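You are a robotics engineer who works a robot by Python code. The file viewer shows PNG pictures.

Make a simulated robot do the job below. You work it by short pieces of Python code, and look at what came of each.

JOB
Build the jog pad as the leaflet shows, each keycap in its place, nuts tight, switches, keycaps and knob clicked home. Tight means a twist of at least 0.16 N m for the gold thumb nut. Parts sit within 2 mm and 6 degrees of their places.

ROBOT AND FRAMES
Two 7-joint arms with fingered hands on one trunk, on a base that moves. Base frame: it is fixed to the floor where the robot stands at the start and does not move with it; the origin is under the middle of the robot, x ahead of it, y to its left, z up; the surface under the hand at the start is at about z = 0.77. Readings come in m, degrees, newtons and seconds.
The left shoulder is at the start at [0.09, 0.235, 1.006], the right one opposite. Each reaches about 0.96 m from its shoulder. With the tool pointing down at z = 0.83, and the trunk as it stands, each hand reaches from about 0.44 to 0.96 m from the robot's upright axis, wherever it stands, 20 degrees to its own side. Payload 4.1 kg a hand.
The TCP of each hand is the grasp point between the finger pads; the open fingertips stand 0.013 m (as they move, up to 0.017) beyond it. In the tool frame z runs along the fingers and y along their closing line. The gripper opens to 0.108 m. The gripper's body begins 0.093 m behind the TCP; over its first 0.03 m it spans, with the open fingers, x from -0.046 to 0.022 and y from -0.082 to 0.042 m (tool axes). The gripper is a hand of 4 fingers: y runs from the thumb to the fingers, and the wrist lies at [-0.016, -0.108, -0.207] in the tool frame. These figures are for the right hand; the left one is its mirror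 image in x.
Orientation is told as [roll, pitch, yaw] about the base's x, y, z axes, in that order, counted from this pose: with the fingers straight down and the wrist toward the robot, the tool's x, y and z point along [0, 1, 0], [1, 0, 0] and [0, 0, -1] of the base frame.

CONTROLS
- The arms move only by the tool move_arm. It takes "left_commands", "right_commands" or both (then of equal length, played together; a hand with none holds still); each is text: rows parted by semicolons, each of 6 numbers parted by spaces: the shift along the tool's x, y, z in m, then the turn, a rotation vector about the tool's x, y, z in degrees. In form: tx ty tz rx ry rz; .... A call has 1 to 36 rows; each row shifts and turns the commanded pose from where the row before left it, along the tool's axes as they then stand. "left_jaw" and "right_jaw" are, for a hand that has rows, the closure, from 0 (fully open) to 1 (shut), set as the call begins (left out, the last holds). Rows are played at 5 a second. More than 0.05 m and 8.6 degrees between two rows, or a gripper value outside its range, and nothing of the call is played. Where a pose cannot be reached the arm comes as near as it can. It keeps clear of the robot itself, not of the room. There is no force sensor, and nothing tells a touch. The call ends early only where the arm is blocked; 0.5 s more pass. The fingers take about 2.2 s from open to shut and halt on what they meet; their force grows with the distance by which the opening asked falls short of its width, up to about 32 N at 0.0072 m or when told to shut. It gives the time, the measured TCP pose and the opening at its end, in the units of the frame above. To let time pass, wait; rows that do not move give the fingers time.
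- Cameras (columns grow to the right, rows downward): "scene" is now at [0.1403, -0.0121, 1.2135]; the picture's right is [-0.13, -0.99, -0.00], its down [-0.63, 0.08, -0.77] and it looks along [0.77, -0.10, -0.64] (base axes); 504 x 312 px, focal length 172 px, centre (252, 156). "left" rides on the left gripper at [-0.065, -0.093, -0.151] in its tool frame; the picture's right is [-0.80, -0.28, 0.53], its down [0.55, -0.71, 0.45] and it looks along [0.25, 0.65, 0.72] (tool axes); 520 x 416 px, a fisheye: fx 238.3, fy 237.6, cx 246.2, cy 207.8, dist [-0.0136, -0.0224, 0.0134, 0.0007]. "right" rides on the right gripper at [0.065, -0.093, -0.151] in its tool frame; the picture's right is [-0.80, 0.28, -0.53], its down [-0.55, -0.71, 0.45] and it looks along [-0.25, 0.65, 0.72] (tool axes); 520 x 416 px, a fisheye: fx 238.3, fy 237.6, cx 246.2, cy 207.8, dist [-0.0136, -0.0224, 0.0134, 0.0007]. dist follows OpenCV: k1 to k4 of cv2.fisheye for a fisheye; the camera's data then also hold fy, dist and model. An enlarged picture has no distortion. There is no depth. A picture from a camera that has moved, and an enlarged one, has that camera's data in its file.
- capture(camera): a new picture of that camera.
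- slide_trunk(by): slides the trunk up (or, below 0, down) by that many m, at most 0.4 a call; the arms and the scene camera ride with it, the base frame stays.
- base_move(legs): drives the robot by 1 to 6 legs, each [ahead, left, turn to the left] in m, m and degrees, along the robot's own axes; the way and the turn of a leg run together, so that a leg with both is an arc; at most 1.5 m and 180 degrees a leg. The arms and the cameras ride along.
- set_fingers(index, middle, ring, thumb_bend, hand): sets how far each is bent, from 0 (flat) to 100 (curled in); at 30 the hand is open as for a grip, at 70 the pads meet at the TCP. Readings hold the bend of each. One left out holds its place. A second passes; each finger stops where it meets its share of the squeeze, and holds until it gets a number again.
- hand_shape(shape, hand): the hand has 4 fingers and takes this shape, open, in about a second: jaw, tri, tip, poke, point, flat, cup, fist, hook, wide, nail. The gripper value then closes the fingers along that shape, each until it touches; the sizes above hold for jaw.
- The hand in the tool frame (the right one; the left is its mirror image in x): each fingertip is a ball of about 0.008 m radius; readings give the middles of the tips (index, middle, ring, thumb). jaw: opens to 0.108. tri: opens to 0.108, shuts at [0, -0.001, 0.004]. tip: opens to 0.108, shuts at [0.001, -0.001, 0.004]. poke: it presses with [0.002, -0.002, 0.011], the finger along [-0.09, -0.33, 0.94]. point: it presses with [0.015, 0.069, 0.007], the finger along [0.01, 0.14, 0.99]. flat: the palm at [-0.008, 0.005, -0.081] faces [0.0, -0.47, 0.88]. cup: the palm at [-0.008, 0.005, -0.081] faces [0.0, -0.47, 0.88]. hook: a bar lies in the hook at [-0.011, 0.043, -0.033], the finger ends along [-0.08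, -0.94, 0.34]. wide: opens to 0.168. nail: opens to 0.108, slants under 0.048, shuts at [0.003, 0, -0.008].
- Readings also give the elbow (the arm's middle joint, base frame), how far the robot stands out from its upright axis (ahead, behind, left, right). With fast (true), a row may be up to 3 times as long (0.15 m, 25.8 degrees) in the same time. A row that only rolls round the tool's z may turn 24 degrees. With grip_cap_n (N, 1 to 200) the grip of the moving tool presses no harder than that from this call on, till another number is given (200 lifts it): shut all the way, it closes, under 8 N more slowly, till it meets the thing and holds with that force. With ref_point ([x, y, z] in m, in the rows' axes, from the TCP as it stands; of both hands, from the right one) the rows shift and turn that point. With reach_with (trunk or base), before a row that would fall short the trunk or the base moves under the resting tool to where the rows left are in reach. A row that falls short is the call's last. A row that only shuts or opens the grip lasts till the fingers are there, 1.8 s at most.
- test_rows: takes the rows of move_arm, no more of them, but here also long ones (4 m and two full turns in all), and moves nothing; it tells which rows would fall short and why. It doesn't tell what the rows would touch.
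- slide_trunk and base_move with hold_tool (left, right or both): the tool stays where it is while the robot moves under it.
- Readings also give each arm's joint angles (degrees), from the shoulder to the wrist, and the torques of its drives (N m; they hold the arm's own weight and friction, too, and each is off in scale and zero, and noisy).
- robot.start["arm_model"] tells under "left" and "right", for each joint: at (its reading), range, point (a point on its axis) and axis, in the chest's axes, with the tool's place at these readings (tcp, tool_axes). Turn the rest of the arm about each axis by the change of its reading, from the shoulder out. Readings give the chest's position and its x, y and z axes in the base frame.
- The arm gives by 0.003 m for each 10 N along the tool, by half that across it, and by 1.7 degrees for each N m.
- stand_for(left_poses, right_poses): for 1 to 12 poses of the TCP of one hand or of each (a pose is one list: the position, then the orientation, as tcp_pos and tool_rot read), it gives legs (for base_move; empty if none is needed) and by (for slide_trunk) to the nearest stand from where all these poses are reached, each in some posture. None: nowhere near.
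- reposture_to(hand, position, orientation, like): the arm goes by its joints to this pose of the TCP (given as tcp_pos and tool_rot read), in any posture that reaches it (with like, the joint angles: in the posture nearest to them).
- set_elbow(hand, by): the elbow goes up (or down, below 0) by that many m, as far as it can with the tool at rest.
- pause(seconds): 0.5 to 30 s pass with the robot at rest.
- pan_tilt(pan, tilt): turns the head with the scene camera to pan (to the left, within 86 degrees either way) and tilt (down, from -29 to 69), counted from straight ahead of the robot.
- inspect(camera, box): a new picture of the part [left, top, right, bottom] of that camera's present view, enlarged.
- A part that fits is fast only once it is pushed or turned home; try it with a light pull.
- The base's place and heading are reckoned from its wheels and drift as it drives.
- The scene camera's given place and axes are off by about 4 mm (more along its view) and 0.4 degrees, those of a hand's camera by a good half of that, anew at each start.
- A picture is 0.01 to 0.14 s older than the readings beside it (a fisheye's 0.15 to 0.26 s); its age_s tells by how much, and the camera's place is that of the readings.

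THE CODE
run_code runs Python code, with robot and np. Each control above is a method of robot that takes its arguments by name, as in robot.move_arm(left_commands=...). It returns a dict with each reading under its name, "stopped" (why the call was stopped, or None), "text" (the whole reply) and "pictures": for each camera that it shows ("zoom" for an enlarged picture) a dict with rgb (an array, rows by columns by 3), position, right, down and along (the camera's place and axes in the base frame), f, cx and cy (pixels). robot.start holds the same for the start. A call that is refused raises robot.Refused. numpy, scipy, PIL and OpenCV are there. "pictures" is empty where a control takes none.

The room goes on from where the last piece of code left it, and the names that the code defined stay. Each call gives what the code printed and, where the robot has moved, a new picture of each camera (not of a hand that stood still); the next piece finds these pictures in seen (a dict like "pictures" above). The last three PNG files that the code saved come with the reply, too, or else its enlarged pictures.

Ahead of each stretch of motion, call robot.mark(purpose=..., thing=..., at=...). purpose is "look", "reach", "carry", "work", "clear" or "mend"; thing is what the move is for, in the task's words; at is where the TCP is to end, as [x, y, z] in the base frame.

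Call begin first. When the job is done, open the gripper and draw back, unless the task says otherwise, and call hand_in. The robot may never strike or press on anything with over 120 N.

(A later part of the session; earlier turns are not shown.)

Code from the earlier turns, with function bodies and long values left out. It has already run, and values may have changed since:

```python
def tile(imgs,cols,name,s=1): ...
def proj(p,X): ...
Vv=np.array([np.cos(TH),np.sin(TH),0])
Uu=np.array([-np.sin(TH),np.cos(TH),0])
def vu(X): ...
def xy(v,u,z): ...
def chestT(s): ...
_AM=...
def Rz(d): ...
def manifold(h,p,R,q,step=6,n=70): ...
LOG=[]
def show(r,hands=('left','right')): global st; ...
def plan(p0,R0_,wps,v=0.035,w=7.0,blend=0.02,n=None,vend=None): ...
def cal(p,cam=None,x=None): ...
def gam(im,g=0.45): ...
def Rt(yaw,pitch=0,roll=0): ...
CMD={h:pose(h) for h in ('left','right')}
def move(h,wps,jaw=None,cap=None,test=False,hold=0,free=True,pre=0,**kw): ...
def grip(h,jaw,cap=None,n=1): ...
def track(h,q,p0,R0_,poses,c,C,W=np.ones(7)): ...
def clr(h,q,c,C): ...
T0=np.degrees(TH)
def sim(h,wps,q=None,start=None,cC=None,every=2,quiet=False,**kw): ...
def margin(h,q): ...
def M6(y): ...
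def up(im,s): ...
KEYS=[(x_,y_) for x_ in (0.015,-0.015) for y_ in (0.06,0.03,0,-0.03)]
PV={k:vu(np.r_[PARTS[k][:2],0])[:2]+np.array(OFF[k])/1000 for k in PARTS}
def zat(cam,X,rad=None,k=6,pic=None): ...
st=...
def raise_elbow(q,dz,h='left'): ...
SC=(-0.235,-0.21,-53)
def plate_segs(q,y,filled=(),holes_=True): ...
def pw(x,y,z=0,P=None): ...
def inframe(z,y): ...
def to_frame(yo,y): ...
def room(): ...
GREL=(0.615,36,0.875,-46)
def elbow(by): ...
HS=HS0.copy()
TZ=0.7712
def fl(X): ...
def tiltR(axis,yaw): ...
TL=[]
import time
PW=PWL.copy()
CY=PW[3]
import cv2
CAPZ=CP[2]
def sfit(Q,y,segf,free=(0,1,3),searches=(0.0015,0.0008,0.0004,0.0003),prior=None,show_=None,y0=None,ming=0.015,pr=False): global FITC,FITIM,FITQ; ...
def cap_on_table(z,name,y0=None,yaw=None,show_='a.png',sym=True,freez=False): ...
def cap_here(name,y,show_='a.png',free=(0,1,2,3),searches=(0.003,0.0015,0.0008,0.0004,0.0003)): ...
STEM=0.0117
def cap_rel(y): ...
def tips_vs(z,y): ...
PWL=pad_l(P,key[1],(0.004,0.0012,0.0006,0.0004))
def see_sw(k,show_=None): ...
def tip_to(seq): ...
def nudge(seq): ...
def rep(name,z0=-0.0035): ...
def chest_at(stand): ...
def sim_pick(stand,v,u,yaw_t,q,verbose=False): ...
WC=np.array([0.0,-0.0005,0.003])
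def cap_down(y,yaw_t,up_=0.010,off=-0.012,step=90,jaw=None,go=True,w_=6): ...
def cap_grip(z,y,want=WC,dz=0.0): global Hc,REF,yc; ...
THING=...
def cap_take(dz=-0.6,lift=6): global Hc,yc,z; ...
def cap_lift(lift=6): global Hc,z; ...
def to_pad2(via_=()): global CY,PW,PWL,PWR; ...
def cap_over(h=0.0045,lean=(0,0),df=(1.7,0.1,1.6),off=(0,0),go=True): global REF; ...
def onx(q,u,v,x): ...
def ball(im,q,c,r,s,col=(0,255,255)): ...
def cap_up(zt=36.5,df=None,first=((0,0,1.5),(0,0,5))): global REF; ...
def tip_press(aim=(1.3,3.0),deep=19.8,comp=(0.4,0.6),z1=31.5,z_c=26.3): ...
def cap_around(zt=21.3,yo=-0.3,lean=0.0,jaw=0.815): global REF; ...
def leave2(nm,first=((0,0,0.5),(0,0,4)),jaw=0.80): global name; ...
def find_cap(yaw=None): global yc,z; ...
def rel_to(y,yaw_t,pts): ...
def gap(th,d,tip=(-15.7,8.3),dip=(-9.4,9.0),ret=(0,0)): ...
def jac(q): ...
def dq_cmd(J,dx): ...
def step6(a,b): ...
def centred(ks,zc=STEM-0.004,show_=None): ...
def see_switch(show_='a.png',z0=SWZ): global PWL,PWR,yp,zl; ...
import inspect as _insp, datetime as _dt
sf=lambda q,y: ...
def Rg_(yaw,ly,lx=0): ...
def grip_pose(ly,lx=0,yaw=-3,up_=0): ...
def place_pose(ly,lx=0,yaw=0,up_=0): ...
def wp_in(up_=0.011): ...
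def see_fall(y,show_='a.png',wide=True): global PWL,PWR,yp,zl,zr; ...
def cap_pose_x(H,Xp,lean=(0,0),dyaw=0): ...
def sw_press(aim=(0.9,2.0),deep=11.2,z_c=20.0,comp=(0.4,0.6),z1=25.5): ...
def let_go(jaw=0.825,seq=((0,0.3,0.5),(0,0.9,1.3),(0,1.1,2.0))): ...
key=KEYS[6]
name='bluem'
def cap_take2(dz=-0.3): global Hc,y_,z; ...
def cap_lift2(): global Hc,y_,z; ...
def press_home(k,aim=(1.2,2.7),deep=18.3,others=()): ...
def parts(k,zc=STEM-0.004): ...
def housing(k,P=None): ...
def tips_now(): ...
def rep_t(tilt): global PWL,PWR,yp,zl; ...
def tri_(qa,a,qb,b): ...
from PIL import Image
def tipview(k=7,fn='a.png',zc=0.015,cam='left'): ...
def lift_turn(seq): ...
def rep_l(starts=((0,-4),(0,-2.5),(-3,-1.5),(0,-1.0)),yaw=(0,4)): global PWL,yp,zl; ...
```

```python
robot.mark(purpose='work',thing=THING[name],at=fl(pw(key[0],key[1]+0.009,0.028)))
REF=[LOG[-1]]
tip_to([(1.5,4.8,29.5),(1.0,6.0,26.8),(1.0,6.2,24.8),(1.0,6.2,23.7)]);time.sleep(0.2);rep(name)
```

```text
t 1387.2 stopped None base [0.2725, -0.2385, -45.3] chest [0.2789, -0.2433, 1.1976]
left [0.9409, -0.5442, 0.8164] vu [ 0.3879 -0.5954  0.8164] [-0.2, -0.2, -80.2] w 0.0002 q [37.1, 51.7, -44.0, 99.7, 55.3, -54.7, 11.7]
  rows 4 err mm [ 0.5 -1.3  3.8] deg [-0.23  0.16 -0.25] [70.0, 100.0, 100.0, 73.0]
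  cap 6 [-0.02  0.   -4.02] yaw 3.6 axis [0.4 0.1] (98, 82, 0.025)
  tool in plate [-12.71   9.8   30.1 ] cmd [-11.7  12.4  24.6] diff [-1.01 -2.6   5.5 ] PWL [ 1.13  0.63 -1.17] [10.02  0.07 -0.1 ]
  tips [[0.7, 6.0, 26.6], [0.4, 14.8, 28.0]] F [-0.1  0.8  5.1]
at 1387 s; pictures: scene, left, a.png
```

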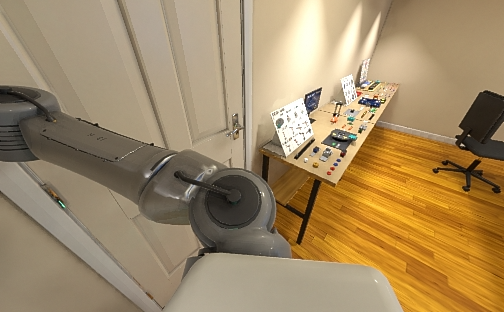

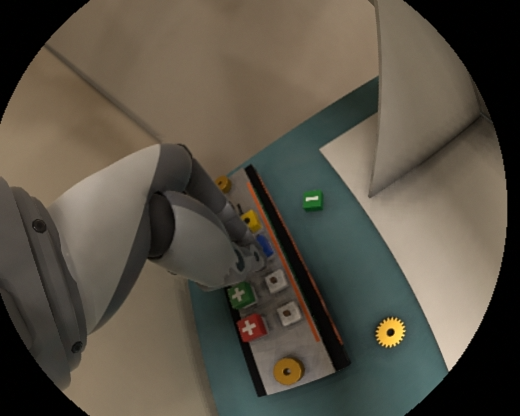

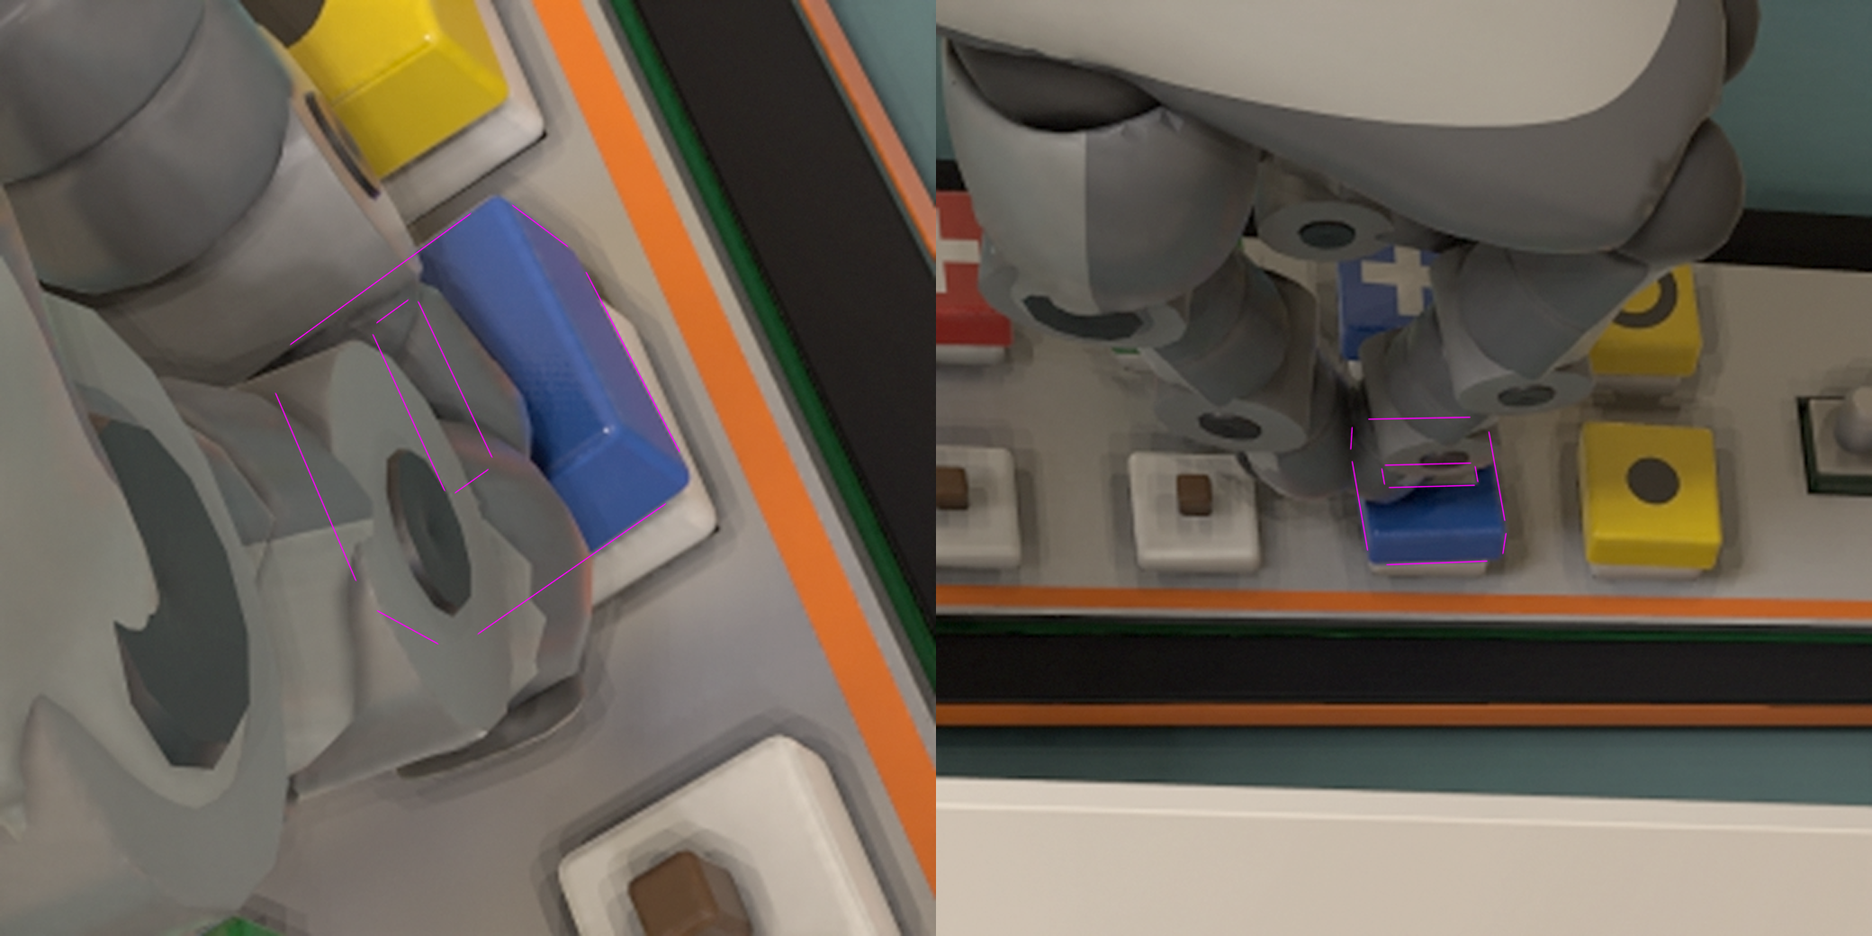

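```python
print(GREL,SC,vu(PW[:3]),CY,T0); print(_AM['left'][5])
print(vu([0.2725,-0.2385,0]), vu(st['right_tcp_pos']), st['right_tool_rot'], vu(st['left_elbow']), vu(st['right_elbow']))
```

```text
(0.615, 36, 0.875, -46) (-0.235, -0.21, -53) [ 0.3998 -0.6059  0.788 ] 10.053548693836603 7.503548693836603
[[ -66.  170.]
 [ -23.  147.]
 [-147.  147.]
 [   2.  144.]
 [-164.  164.]
 [-115.  115.]
 [-172.  172.]]
[-0.2349 -0.2051  0.    ] [ 0.1498 -0.6449  1.1147] [1.1, 18.7, -28.2] [ 0.3467 -0.142   1.0245] [-0.2122 -0.7653  1.3021]
at 1387 s; pictures: none, as the robot has not moved
```

```python
a=robot.capture(camera='right')['pictures']['right']['rgb'];b=robot.capture(camera='left')['pictures']['left']['rgb'];tile([up(gam(a,0.7),2),up(gam(b,0.7),2)],2,'a.png',0.9)
```

```text
at 1387 s; pictures: a.png
```

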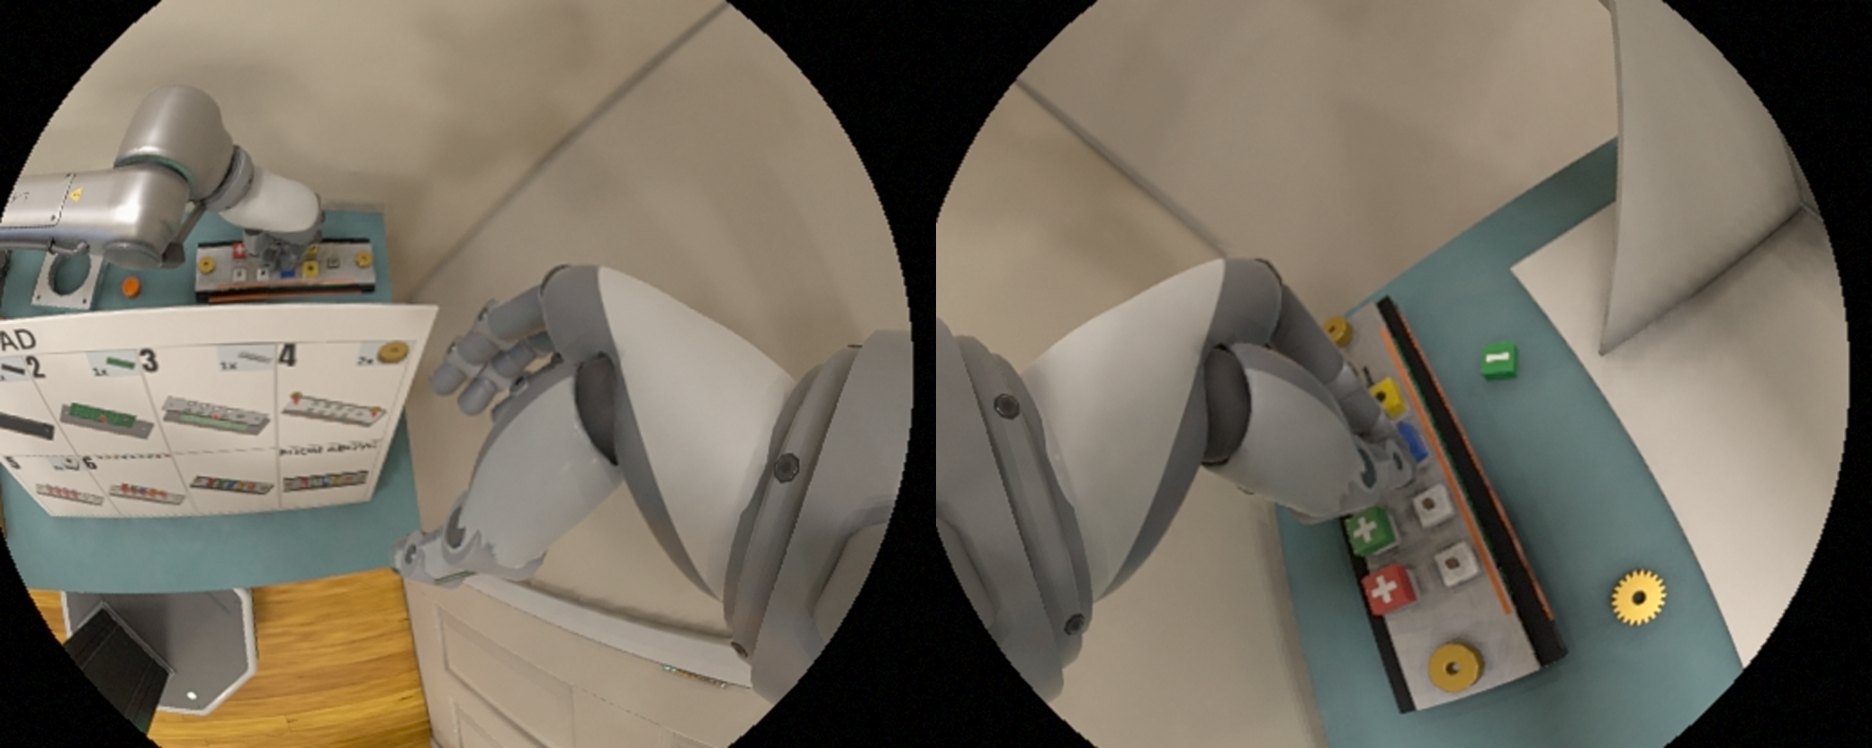

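```python
time.sleep(0.1)
zg=zat('left',xy(*PV['greenm'],TZ+0.005),0.04);yg=cap_on_table(zg,'greenm',yaw=T0-24+90);print(vu(yg[:3]),yg[3]-T0,FITQ)
# correct by what the plate fit says of this camera
dP=PW[:3]-PWL[:3];print('plate by left minus PW',np.round(-dP*1000,1),PWL[3]-PW[3])
c_,C_=chestT(st);c_=c_+np.array([0.0025,0.0007,-0.0036]);q=np.array(st['left_joint angles']);Xg=yg[:3]+[0,0,0.013]
p0,R0=CMD['left'];prev=(p0,R0)
for yw in (-90,-114,-140,-160,-180,-195,-204,-215):
    R=Rt(T0+yw);ps=plan(prev[0],prev[1],[(Xg,R)],v=0.03,w=4);o=track('left',q,prev[0],prev[1],ps,c_,C_);q=o[-1][0];prev=(Xg,R)
    F=manifold('left',C_.T@(Xg-c_),C_.T@R,q,4,40);best=max(F,key=lambda f:min(clr('left',f,c_,C_))[0]+min(0,margin('left',f)-5)*0.01)
    print(yw,'tracked',np.round(q).astype(int),min(clr('left',q,c_,C_)),'err %.4f'%o[-1][1],'| best',np.round(best).astype(int),clr('left',best,c_,C_))
```

```text
sfit [ 0.8858 -0.5925  0.7712 68.9792  0.      0.    ] (90, 90, 0.037)
[ 0.327  -0.6361  0.7712] 61.47568505936107 (90, 90, 0.037)
plate by left minus PW [ 1.   0.8 -1.2] -0.03393362880924222
-90 tracked [ 38  43 -48  98  47 -56  16] (0.019, 'leaf') err 0.0001 | best [ 57  54 -80  99  49 -36  36] ((0.037, 'leaf'), (0.061, 'leaf'), (0.037, 'leaf'))
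-114 tracked [ 45  46 -51  91  74 -53 -19] (0.042, 'leaf') err 0.0001 | best [  91   45 -122   85  151  -12  -54] ((0.051, 'leaf'), (0.072, 'back'), (0.05, 'g2'))
-140 tracked [ 51  42 -51  78  94 -66 -55] (0.026, 'leaf') err 0.0001 | best [ 55  45 -59  78 100 -61 -56] ((0.04, 'leaf'), (0.04, 'back'), (0.046, 'g2'))
-160 tracked [ 56  37 -51  66 101 -79 -78] (0.006, 'leaf') err 0.0000 | best [ 71  41 -83  63 128 -64 -87] ((0.067, 'leaf'), (0.024, 'back'), (0.03, 'g2'))
-180 tracked [ 62  30 -53  52 102 -92 -99] (0.001, 'leaf') err 0.0000 | best [  83   29 -112   43  157  -75 -118] ((0.074, 'leaf'), (0.022, 'back'), (0.018, 'g2'))
-195 tracked [  66   25  -56   42  100 -100 -116] (-0.019, 'leaf') err 0.0000 | best [  82   20 -118   28  159  -88 -133] ((0.038, 'leaf'), (0.03, 'back'), (0.014, 'g2'))
-204 tracked [  68   21  -58   35   98 -104 -126] (-0.029, 'leaf') err 0.0000 | best [  79   18 -102   24  139  -95 -137] ((0.011, 'leaf'), (0.039, 'back'), (0.015, 'g2'))
-215 tracked [  71   14  -58   23   92 -108 -141] (-0.015, 'leaf') err 0.0005 | best [  71   14  -58   23   92 -108 -141] ((-0.015, 'leaf'), (0.054, 'back'), (0.015, 'g2'))
at 1387 s; pictures: a.png
```

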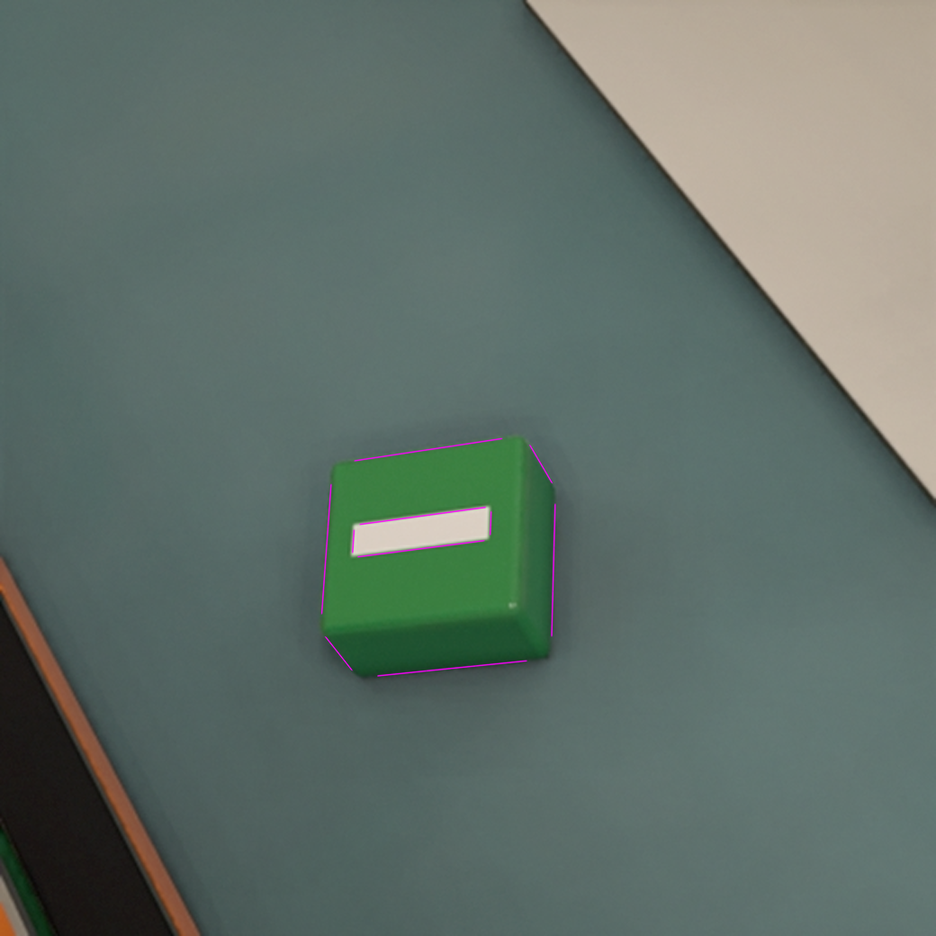

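```python
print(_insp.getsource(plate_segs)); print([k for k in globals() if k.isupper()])
print(np.round(HS,3))
zz=zat('left',yg[:3]+Vv*0.012,k=4.5);q=cal(zz);im=up(gam(zz['rgb'],0.6),2)
yp_=to_frame(yg,PWL);print('cap in plate',np.round(yp_[:3]*1000,1),yp_[3])
qp=inframe(zz,PWL)
for x,zc,col in ((-0.04,-0.0168,(255,0,255)),(-0.04,0.0,(0,255,255)),(-0.045,-0.0168,(255,255,0)),(-0.035,0,(0,255,0))):
    uv=proj(qp,np.array([[x,-0.1,zc],[x,0.05,zc]]))*2;cv2.line(im,tuple(uv[0].astype(int).tolist()),tuple(uv[1].astype(int).tolist()),col,1)
Image.fromarray(im).save('a.png')
```

```text
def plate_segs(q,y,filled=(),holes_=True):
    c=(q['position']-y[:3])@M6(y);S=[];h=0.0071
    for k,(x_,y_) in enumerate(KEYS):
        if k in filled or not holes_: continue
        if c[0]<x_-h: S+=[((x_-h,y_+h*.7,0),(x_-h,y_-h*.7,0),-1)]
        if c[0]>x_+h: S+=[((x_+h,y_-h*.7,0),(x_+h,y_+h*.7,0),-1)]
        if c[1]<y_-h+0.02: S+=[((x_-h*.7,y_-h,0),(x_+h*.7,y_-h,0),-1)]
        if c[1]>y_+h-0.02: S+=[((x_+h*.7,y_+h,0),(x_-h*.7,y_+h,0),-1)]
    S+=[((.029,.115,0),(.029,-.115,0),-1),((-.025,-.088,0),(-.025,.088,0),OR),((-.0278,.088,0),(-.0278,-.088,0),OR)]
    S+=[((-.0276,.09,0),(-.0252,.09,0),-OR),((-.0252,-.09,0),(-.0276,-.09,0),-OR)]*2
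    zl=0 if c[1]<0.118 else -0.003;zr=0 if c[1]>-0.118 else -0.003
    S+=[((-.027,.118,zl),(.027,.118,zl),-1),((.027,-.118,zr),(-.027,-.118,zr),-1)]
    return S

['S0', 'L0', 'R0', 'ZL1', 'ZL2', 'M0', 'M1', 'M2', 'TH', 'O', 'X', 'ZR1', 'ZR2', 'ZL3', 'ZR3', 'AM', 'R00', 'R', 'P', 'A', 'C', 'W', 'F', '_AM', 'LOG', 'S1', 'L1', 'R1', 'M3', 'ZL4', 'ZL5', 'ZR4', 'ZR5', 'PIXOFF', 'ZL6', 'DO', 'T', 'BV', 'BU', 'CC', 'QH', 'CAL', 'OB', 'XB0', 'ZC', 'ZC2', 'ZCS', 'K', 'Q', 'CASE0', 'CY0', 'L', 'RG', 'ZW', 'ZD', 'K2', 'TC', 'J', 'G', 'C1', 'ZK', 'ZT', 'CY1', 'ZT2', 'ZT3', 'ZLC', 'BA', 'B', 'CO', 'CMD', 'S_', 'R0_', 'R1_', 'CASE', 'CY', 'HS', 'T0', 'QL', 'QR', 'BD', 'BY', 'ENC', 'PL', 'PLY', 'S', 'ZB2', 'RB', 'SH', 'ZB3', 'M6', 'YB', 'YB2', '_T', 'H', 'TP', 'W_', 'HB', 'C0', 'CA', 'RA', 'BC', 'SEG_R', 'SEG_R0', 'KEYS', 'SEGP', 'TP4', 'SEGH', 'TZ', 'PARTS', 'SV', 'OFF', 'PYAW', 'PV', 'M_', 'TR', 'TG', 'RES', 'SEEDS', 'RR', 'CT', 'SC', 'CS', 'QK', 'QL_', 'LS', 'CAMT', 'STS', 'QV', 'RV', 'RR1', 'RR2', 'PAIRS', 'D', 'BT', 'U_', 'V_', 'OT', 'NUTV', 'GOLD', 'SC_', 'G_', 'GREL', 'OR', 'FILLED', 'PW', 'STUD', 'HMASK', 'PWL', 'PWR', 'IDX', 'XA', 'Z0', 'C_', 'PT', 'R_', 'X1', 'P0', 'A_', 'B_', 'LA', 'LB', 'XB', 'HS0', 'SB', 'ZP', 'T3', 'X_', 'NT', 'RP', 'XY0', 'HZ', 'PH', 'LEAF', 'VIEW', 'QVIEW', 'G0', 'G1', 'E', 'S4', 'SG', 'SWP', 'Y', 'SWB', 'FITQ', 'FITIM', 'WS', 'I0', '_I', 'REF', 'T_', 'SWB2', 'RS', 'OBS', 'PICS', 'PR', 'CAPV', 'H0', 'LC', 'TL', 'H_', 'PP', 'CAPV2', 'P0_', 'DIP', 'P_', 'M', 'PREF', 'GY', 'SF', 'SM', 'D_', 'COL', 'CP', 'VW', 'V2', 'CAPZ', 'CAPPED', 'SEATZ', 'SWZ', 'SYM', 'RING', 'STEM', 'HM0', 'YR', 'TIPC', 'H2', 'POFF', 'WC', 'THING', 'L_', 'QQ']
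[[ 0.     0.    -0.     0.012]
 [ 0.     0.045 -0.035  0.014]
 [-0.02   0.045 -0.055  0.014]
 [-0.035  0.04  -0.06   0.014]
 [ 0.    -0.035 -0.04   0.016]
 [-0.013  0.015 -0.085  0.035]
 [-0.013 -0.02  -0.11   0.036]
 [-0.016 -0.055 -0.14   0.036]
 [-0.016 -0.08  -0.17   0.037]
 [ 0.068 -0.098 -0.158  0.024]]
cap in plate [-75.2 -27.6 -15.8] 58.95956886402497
at 1387 s; pictures: a.png
```

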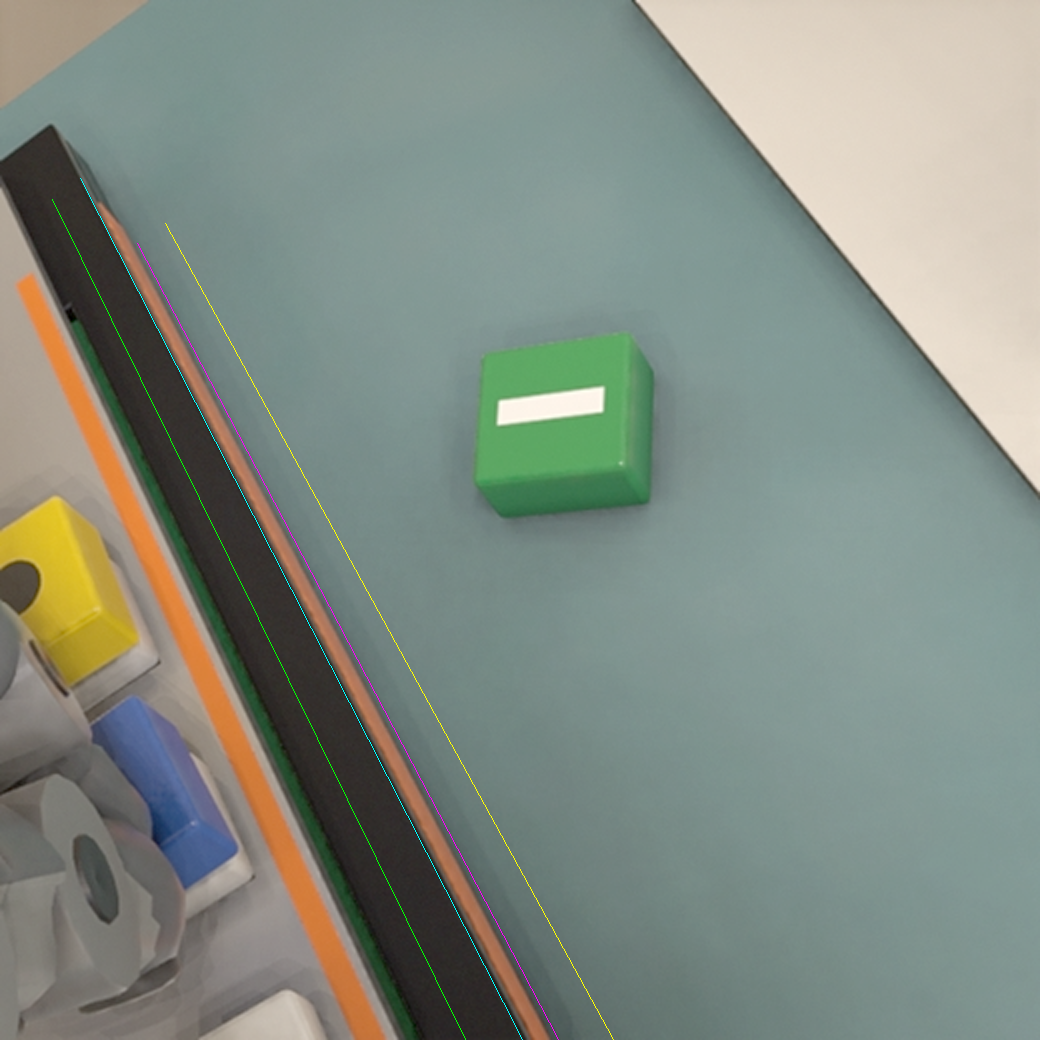

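```python
c_,C_=chestT(st);c_=c_+np.array([0.0025,0.0007,-0.0036]);q0=np.array(st['left_joint angles']);p0,R0=CMD['left']
Xg=yg[:3]+[0,0,0.013];yb=yg[3]-T0-270
def leanR(yw,b,a=0):
    # lean b about the closing line (toward its left as seen from above), a along it (toward the thumb)
    d=np.array([np.cos(np.radians(yw)),np.sin(np.radians(yw))]);n=np.array([d[1],-d[0]]);l=n*b-d*a
    return tiltR(l,T0)@Rt(T0+yw)
for b in (0,6,12,18):
  for a in (-6,0,6):
    R=leanR(yb,b,a);q=raise_elbow(q0,0.10);ps=plan(p0,R0,[(p0+[0,0,0.03],R0),(Xg+[0,0,0.05],leanR(-140,b/2)),(Xg+[0,0,0.04],R),(Xg,R)],v=0.03,w=4);o=track('left',q,p0,R0,ps,c_,C_);q=o[-1][0]
    F=manifold('left',C_.T@(Xg-c_),C_.T@R,q,4,30);best=max(F,key=lambda f:min(clr('left',f,c_,C_)[0][0],0.05)+min(0,margin('left',f)-8)*0.01)
    print(b,a,'tracked',np.round(q).astype(int),[x[0] for x in clr('left',q,c_,C_)],'err %.4f'%o[-1][1],'| best',np.round(best).astype(int),clr('left',best,c_,C_))
```

```text
0 -6 tracked [  70   28  -73   50  107  -94 -123] [0.011, 0.066, 0.011] err 0.0001 | best [  80   27  -97   47  129  -85 -129] ((0.05, 'leaf'), (0.066, 'back'), (0.011, 'g2'))
0 0 tracked [  72   19  -70   29  108 -102 -133] [-0.017, 0.045, 0.017] err 0.0000 | best [  75   11  -69   12  104 -105 -142] ((0.002, 'leaf'), (0.044, 'back'), (0.017, 'g2'))
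0 6 tracked [  71   15  -51   21   91 -111 -137] [-0.015, 0.034, 0.016] err 0.0181 | best [  71   15  -51   21   91 -111 -137] ((-0.015, 'leaf'), (0.034, 'back'), (0.016, 'g2'))
6 -6 tracked [  69   32  -71   55  109  -90 -125] [0.025, 0.055, 0.011] err 0.0001 | best [  87   25 -121   46  156  -76 -143] ((0.065, 'leaf'), (0.053, 'back'), (0.011, 'g2'))
6 0 tracked [  70   26  -69   40  111  -98 -132] [-0.002, 0.034, 0.018] err 0.0000 | best [  82   21 -112   30  151  -90 -145] ((0.036, 'leaf'), (0.033, 'back'), (0.018, 'g2'))
6 6 tracked [  72   14  -48   14   90 -110 -145] [-0.005, 0.02, 0.021] err 0.0102 | best [  72   14  -48   14   90 -110 -145] ((-0.005, 'leaf'), (0.02, 'back'), (0.021, 'g2'))
12 -6 tracked [  67   35  -70   59  111  -87 -128] [0.035, 0.043, 0.013] err 0.0001 | best [  86   30 -117   51  154  -72 -146] ((0.08, 'leaf'), (0.042, 'back'), (0.013, 'g2'))
12 0 tracked [  68   30  -67   46  113  -95 -134] [0.011, 0.023, 0.02] err 0.0002 | best [  82   25 -113   36  155  -85 -149] ((0.057, 'leaf'), (0.022, 'back'), (0.02, 'g2'))
12 6 tracked [  69   17  -44   20   91 -109 -145] [-0.022, 0.006, 0.012] err 0.0044 | best [  69   17  -44   20   91 -109 -145] ((-0.022, 'leaf'), (0.006, 'back'), (0.012, 'back'))
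18 -6 tracked [  65   38  -68   62  113  -84 -131] [0.037, 0.032, 0.016] err 0.0001 | best [  86   33 -115   54  156  -70 -150] ((0.089, 'back'), (0.031, 'back'), (0.016, 'g2'))
18 0 tracked [  66   33  -66   50  115  -92 -136] [0.021, 0.014, 0.017] err 0.0001 | best [  81   29 -109   42  154  -82 -151] ((0.068, 'leaf'), (0.013, 'back'), (0.017, 'back'))
18 6 tracked [  69   23  -63   28  114 -102 -146] [-0.015, -0.005, 0.005] err 0.0000 | best [  73   21  -79   21  129 -101 -151] ((-0.009, 'leaf'), (-0.005, 'back'), (0.005, 'back'))
at 1387 s; pictures: none, as the robot has not moved
```

```python
def seqsim(q,start,stages):
    out=[];cur=start
    for w in stages:
        ps=plan(cur[0],cur[1],w,v=0.03,w=5,blend=0.015);o=track('left',q,cur[0],cur[1],ps,c_,C_);q=o[-1][0];cur=ps[-1]
        out.append(min(min(clr('left',qq,c_,C_)) for qq,e in o)+(('S',) if max(e for _,e in o)>1e-3 else ()))
    return out,q
ya=yg[3]-T0-180
for el in (0,0.05,0.10):
  qe=raise_elbow(q0,el) if el else q0
  for (v_,u_) in ((0.326,-0.636),(0.322,-0.585)):
    for a in (-160,-170,-178):
        X1=xy(v_,u_,Xg[2]);Ra=Rt(T0+ya);Rb=Rt(T0+a);Rc=Rt(T0+a+90);up_=np.array([0,0,1.])
        pk=pw(*KEYS[5],0.03)
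        o,q=seqsim(qe,(p0,R0),[[(p0+up_*0.02,R0),(Xg+up_*0.045,Ra),(Xg,Ra)],[(Xg+up_*0.008,Ra),(X1+up_*0.008,Rb),(X1,Rb)],[(X1+up_*0.02,Rb),(X1+up_*0.02,Rc),(X1,Rc)],[(X1+up_*0.055,Rc),(pk+up_*0.02,Rg_(-90,13)),(pk,Rg_(-90,13))]])
        print(el,(v_,u_),a,o,np.round(q).astype(int))
```

```text
0 (0.326, -0.636) -160 [(0.045, 'leaf'), (0.004, 'leaf'), (-0.006, 'leaf'), (-0.021, 'leaf')] [ 29  56 -43 106  48 -39  16]
0 (0.326, -0.636) -170 [(0.045, 'leaf'), (0.001, 'leaf'), (0.006, 'leaf'), (-0.01, 'leaf')] [ 28  56 -42 106  48 -39  15]
0 (0.326, -0.636) -178 [(0.045, 'leaf'), (-0.0, 'leaf'), (0.005, 'leaf'), (-0.003, 'leaf')] [ 28  56 -42 106  48 -40  15]
0 (0.322, -0.585) -160 [(0.045, 'leaf'), (0.012, 'g2'), (-0.009, 'leaf'), (-0.023, 'leaf')] [ 28  55 -41 106  48 -40  15]
0 (0.322, -0.585) -170 [(0.045, 'leaf'), (0.012, 'g2'), (0.003, 'leaf'), (-0.012, 'leaf')] [ 28  55 -41 106  48 -40  14]
0 (0.322, -0.585) -178 [(0.045, 'leaf'), (0.012, 'g2'), (0.011, 'leaf'), (-0.001, 'leaf')] [ 27  55 -40 106  48 -41  14]
0.05 (0.326, -0.636) -160 [(0.044, 'leaf'), (0.023, 'leaf'), (0.001, 'leaf'), (-0.014, 'leaf')] [ 36  63 -57 106  44 -30  28]
0.05 (0.326, -0.636) -170 [(0.044, 'leaf'), (0.018, 'leaf'), (0.013, 'leaf'), (-0.004, 'leaf')] [ 36  62 -56 106  44 -30  27]
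0.05 (0.326, -0.636) -178 [(0.044, 'leaf'), (0.015, 'leaf'), (0.021, 'g2'), (0.004, 'leaf')] [ 35  62 -56 106  44 -30  27]
0.05 (0.322, -0.585) -160 [(0.044, 'leaf'), (0.012, 'g2'), (-0.002, 'leaf'), (-0.016, 'leaf')] [ 35  62 -55 106  45 -31  26]
0.05 (0.322, -0.585) -170 [(0.044, 'leaf'), (0.012, 'g2'), (0.01, 'leaf'), (-0.006, 'leaf')] [ 35  61 -54 106  45 -31  25]
0.05 (0.322, -0.585) -178 [(0.044, 'leaf'), (0.012, 'g2'), (0.015, 'g2'), (0.007, 'leaf')] [ 34  61 -54 106  45 -32  25]
0.1 (0.326, -0.636) -160 [(0.044, 'leaf'), (0.025, 'back'), (0.006, 'leaf'), (-0.01, 'leaf')] [ 44  66 -71 105  36 -22  42]
0.1 (0.326, -0.636) -170 [(0.044, 'leaf'), (0.022, 'back'), (0.018, 'leaf'), (0.001, 'leaf')] [ 44  66 -70 105  36 -22  41]
0.1 (0.326, -0.636) -178 [(0.044, 'leaf'), (0.018, 'g2'), (0.021, 'g2'), (0.011, 'leaf')] [ 43  66 -70 105  37 -23  40]
0.1 (0.322, -0.585) -160 [(0.044, 'leaf'), (0.012, 'g2'), (0.002, 'leaf'), (-0.012, 'leaf')] [ 43  66 -68 105  38 -23  38]
0.1 (0.322, -0.585) -170 [(0.044, 'leaf'), (0.012, 'g2'), (0.014, 'leaf'), (-0.002, 'leaf')] [ 42  66 -68 105  38 -24  38]
0.1 (0.322, -0.585) -178 [(0.044, 'leaf'), (0.012, 'g2'), (0.015, 'g2'), (0.012, 'leaf')] [ 42  65 -67 105  38 -24  37]
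at 1387 s; pictures: none, as the robot has not moved
```

```python
def seqsim(q,start,stages):
    out=[];cur=start
    for w in stages:
        ps=plan(cur[0],cur[1],w,v=0.03,w=5,blend=0.015);o=track('left',q,cur[0],cur[1],ps,c_,C_);q=o[-1][0];cur=ps[-1]
        cl=[clr('left',qq,c_,C_) for qq,e in o];print('   ',[min(c[i] for c in cl) for i in range(3)],np.round(q).astype(int),'SHORT' if max(e for _,e in o)>1e-3 else '')
    return q
for el,a,ln in ((0.07,-172,5),(0.07,-168,8),(0.09,-172,5)):
    print(el,a,ln);qe=raise_elbow(q0,el);X1=Xg.copy();Ra=Rt(T0+ya);Rb=Rt(T0+a);Rc=leanR(a+90,-ln);print(np.round(Rz(T0).T@(-Rc[:,2]),2))
    pk=pw(*KEYS[5],0.03);Rk=Rg_(-90,13,ln)
    seqsim(qe,(p0,R0),[[(p0+up_*0.02,R0),(Xg+up_*0.045,Ra),(Xg,Ra)],[(Xg+up_*0.004,Ra),(X1+up_*0.004,Rb),(X1,Rb)],[(X1+up_*0.016,Rb),(X1+up_*0.016,Rc),(X1,Rc)],[(X1+up_*0.015,Rc),(X1+up_*0.045+Vv*0.022+Uu*0.04,Rc),(pk+up_*0.014,Rk),(pk,Rk)]])
```

```text
0.07 -172 5
[0.09 0.01 1.  ]
    [(0.044, 'leaf'), (0.064, 'back'), (0.05, 'g2')] [ 56  51 -69  90  88 -42 -24] 
    [(0.024, 'leaf'), (0.021, 'back'), (0.022, 'g2')] [ 64  35 -63  57 111 -82 -93] 
    [(0.03, 'leaf'), (0.021, 'back'), (0.024, 'g2')] [ 49  52 -69  99  48 -42  39] 
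    [(0.029, 'leaf'), (0.053, 'back'), (0.03, 'leaf')] [ 42  66 -65 104  51 -23  28] 
0.07 -168 8
[0.14 0.03 0.99]
    [(0.044, 'leaf'), (0.064, 'back'), (0.05, 'g2')] [ 56  51 -69  90  88 -42 -24] 
    [(0.026, 'leaf'), (0.022, 'back'), (0.025, 'g2')] [ 63  37 -63  60 111 -79 -89] 
    [(0.032, 'leaf'), (0.021, 'back'), (0.027, 'g2')] [ 49  52 -69  99  48 -42  44] 
    [(0.033, 'leaf'), (0.044, 'back'), (0.031, 'leaf')] [ 45  66 -68 103  58 -20  25] 
0.09 -172 5
[0.09 0.01 1.  ]
    [(0.044, 'leaf'), (0.064, 'back'), (0.05, 'g2')] [ 60  52 -75  90  91 -38 -24] 
    [(0.03, 'leaf'), (0.021, 'back'), (0.022, 'g2')] [ 65  36 -66  57 114 -80 -94] 
    [(0.034, 'leaf'), (0.021, 'back'), (0.024, 'g2')] [ 53  53 -75  99  48 -39  43] 
    [(0.032, 'leaf'), (0.051, 'back'), (0.03, 'leaf')] [ 45  67 -71 104  48 -19  34]
at 1387 s; pictures: none, as the robot has not moved
```

```python
robot.mark(purpose='clear',thing=THING['bluem'],at=fl(pw(*key,0.04)))
nudge([(0,0,3),(0,0,8),(0,0,12)])
name='greenm';key=KEYS[5];yc=yg.copy();yc[:2]+=dP[:2]*0.5
Ra=Rt(yc[3]-180);X=yc[:3]+[0,0,CAPZ]-Ra@WC;p0,R0=CMD['left']
w=[(p0+[0,0,0.012]-Vv*0.012,None),(X+[0,0,0.042],Ra),(X+[0,0,0.012],Ra)]
sim('left',w,v=0.03,w=6,blend=0.02,quiet=True)
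robot.mark(purpose='reach',thing=THING[name],at=fl(X));move('left',w,v=0.03,w=6,blend=0.02,free=False,jaw=0.76,cap=5)
time.sleep(0.6);yc,z=cap_here(name,yc);print(room(),tips_vs(z,yc))
```

```text
t 1388.3 stopped None base [0.2725, -0.2385, -45.3] chest [0.2793, -0.2441, 1.1989]
left [0.9397, -0.5437, 0.8262] vu [ 0.3867 -0.5948  0.8262] [-0.1, -0.1, -80.2] w 0.0002 q [37.6, 52.2, -43.7, 100.7, 55.7, -55.7, 12.3]
  rows 3 err mm [-0.7 -0.8  1.6] deg [-0.12  0.08 -0.25] [70.0, 100.0, 100.0, 73.0]
rows 9 worst (0.044, 'leaf', 0, 7) end [ 46  46 -50  91  78 -56 -25] 
t 1390.5 stopped None base [0.2725, -0.2385, -45.3] chest [0.2793, -0.2444, 1.199]
left [0.8853, -0.5949, 0.7971] vu [ 0.3261 -0.6384  0.7971] [0.0, 0.1, -111.0] w 0.028 q [45.4, 45.6, -48.9, 90.8, 77.9, -56.6, -25.1]
  rows 9 err mm [ 0.2 -1.6  1. ] deg [ 0.09 -0.04  0.02] [60.0, 93.0, 95.0, 60.0]
sfit [ 0.8875 -0.5887  0.7712 68.8749  0.      0.    ] (71, 54, 0.12)
  top in tool: by size [ 0.  -3.4 19.4] by table [-1.  -5.2 16.1] yaw -0.4 (72, 71, 0.017) cmd z-TZ 24.9
(0.046, 'leaf') [[-25.5, -0.6, 23.0], [17.2, -0.9, 25.0]]
at 1391 s; pictures: scene, left, a.png
```

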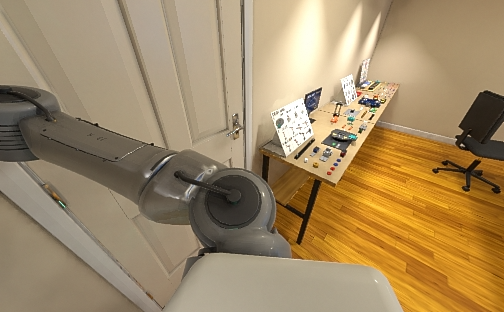

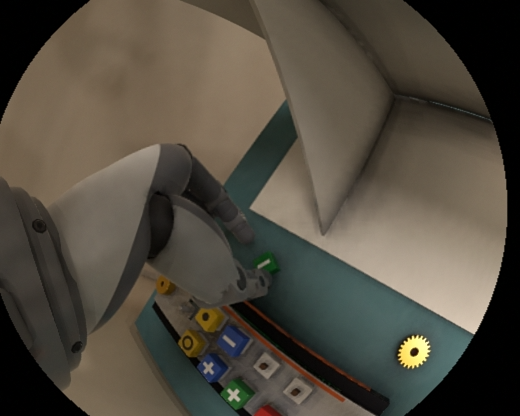

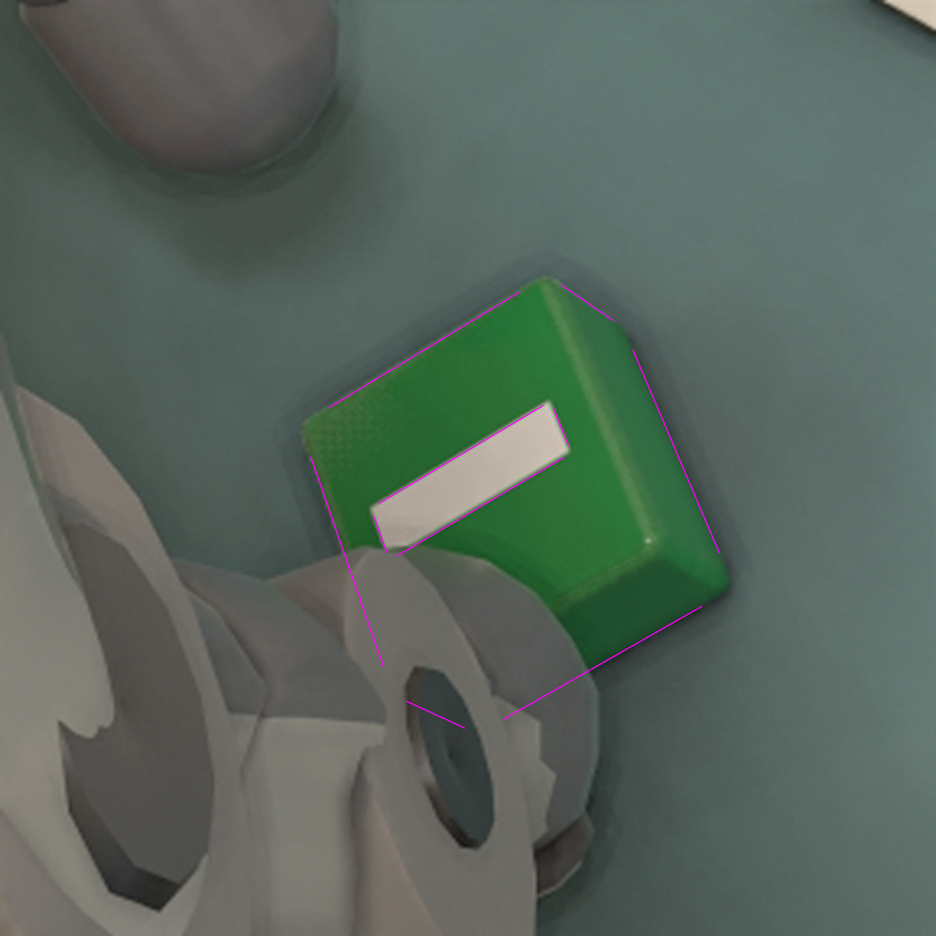

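```python
elbow(0.07);print(st['left_joint angles']);time.sleep(0.4);yc,z=cap_here(name,yc);z=cap_grip(z,yc,dz=-0.0003);print(room())
```

```text
t 1391.6 stopped None base [0.2725, -0.2385, -45.3] chest [0.2797, -0.2448, 1.1974]
left [0.8864, -0.5943, 0.7962] vu [ 0.3273 -0.638   0.7962] [0.1, 0.1, -111.0] w 0.028 q [57.8, 52.7, -70.5, 91.6, 88.5, -41.5, -22.5]
(0.047, 'leaf')
[57.8, 52.7, -70.5, 91.6, 88.5, -41.5, -22.5]
sfit [ 0.8874 -0.5906  0.7712 68.8051  0.      0.    ] (73, 73, 0.034)
  top in tool: by size [-0.1 -3.  17. ] by table [-0.3 -3.3 16.4] yaw -0.5 (73, 73, 0.017) cmd z-TZ 24.9
step [  0.8   2.5 -14.1] turn -0.5
t 1392.9 stopped None base [0.2725, -0.2385, -45.3] chest [0.2797, -0.2447, 1.1974]
left [0.886, -0.5915, 0.7836] vu [ 0.3273 -0.6352  0.7836] [0.0, 0.0, -111.4] w 0.028 q [56.7, 51.9, -70.4, 90.3, 89.0, -41.1, -24.6]
  rows 4 err mm [ 0.1 -0.7  1.6] deg [0.   0.   0.13] [60.0, 93.0, 95.0, 60.0]
sfit [ 0.8862 -0.5901  0.7712 69.0668  0.      0.    ] (78, 75, 0.049)
  top in tool: by size [ 0.6 -0.6  3.1] by table [ 0.2 -1.3  2.1] yaw 0.0 (78, 75, 0.02) cmd z-TZ 10.8
  tips [[-22.2, 0.5, 7.6], [20.5, -0.1, 9.6]] F [-0.1 -1.1 -1.5]
(0.051, 'g2')
at 1393 s; pictures: scene, left, a.png
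```

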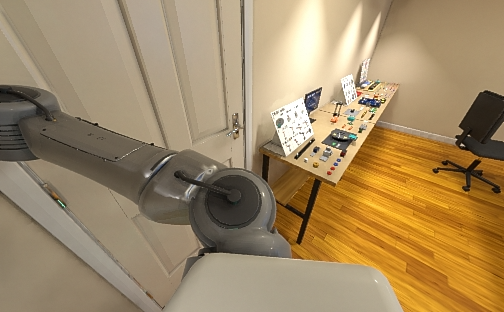

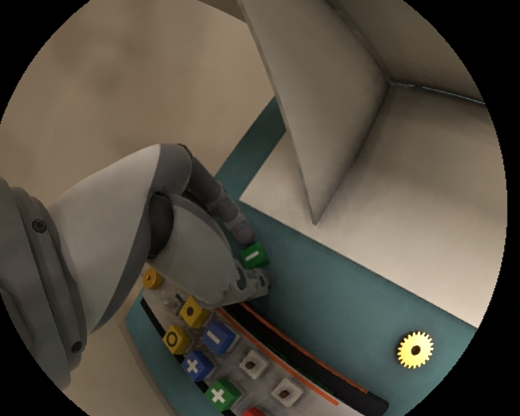

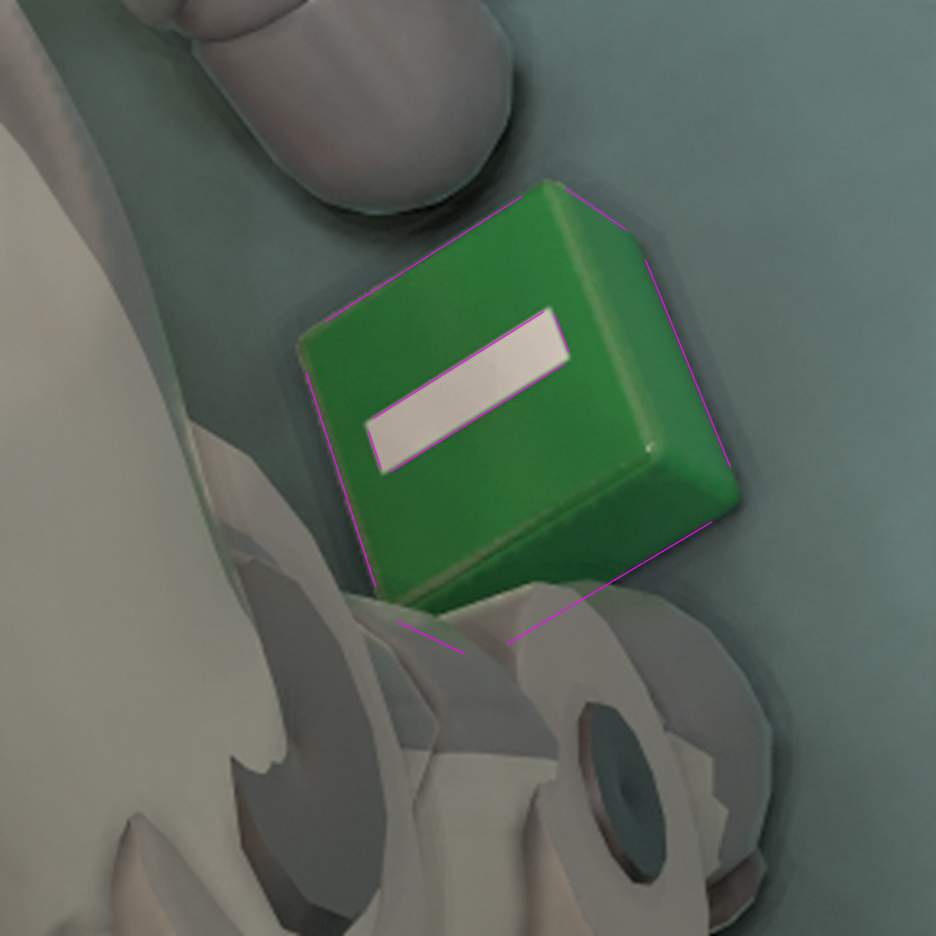

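```python
cap_take2(0.0)
```

```text
t 1394.8 stopped None base [0.2725, -0.2385, -45.3] chest [0.2797, -0.2448, 1.1974]
left [0.8868, -0.5916, 0.7828] vu [ 0.328  -0.6354  0.7828] [0.0, 0.0, -111.4] w 0.0175 q [56.7, 51.9, -70.3, 90.2, 89.1, -41.1, -24.8]
  rows 5 err mm [ 0.9 -0.8  0.8] deg [0.   0.   0.13] [64.0, 99.0, 100.0, 64.0]
  top in tool [-0.1 -0.6  2.7] yaw -0.9 axis in tool [ 0.2 -0.4] (68, 64, 0.023) tips [[-0.3, 14.9, 4.1], [-0.5, -14.1, 3.0]]
  tips [[-15.5, -0.0, 8.4], [13.5, 0.6, 9.7]] above table -0.9 F [ 0.  -0.  -0.5]
at 1395 s; pictures: scene, left, a.png
```

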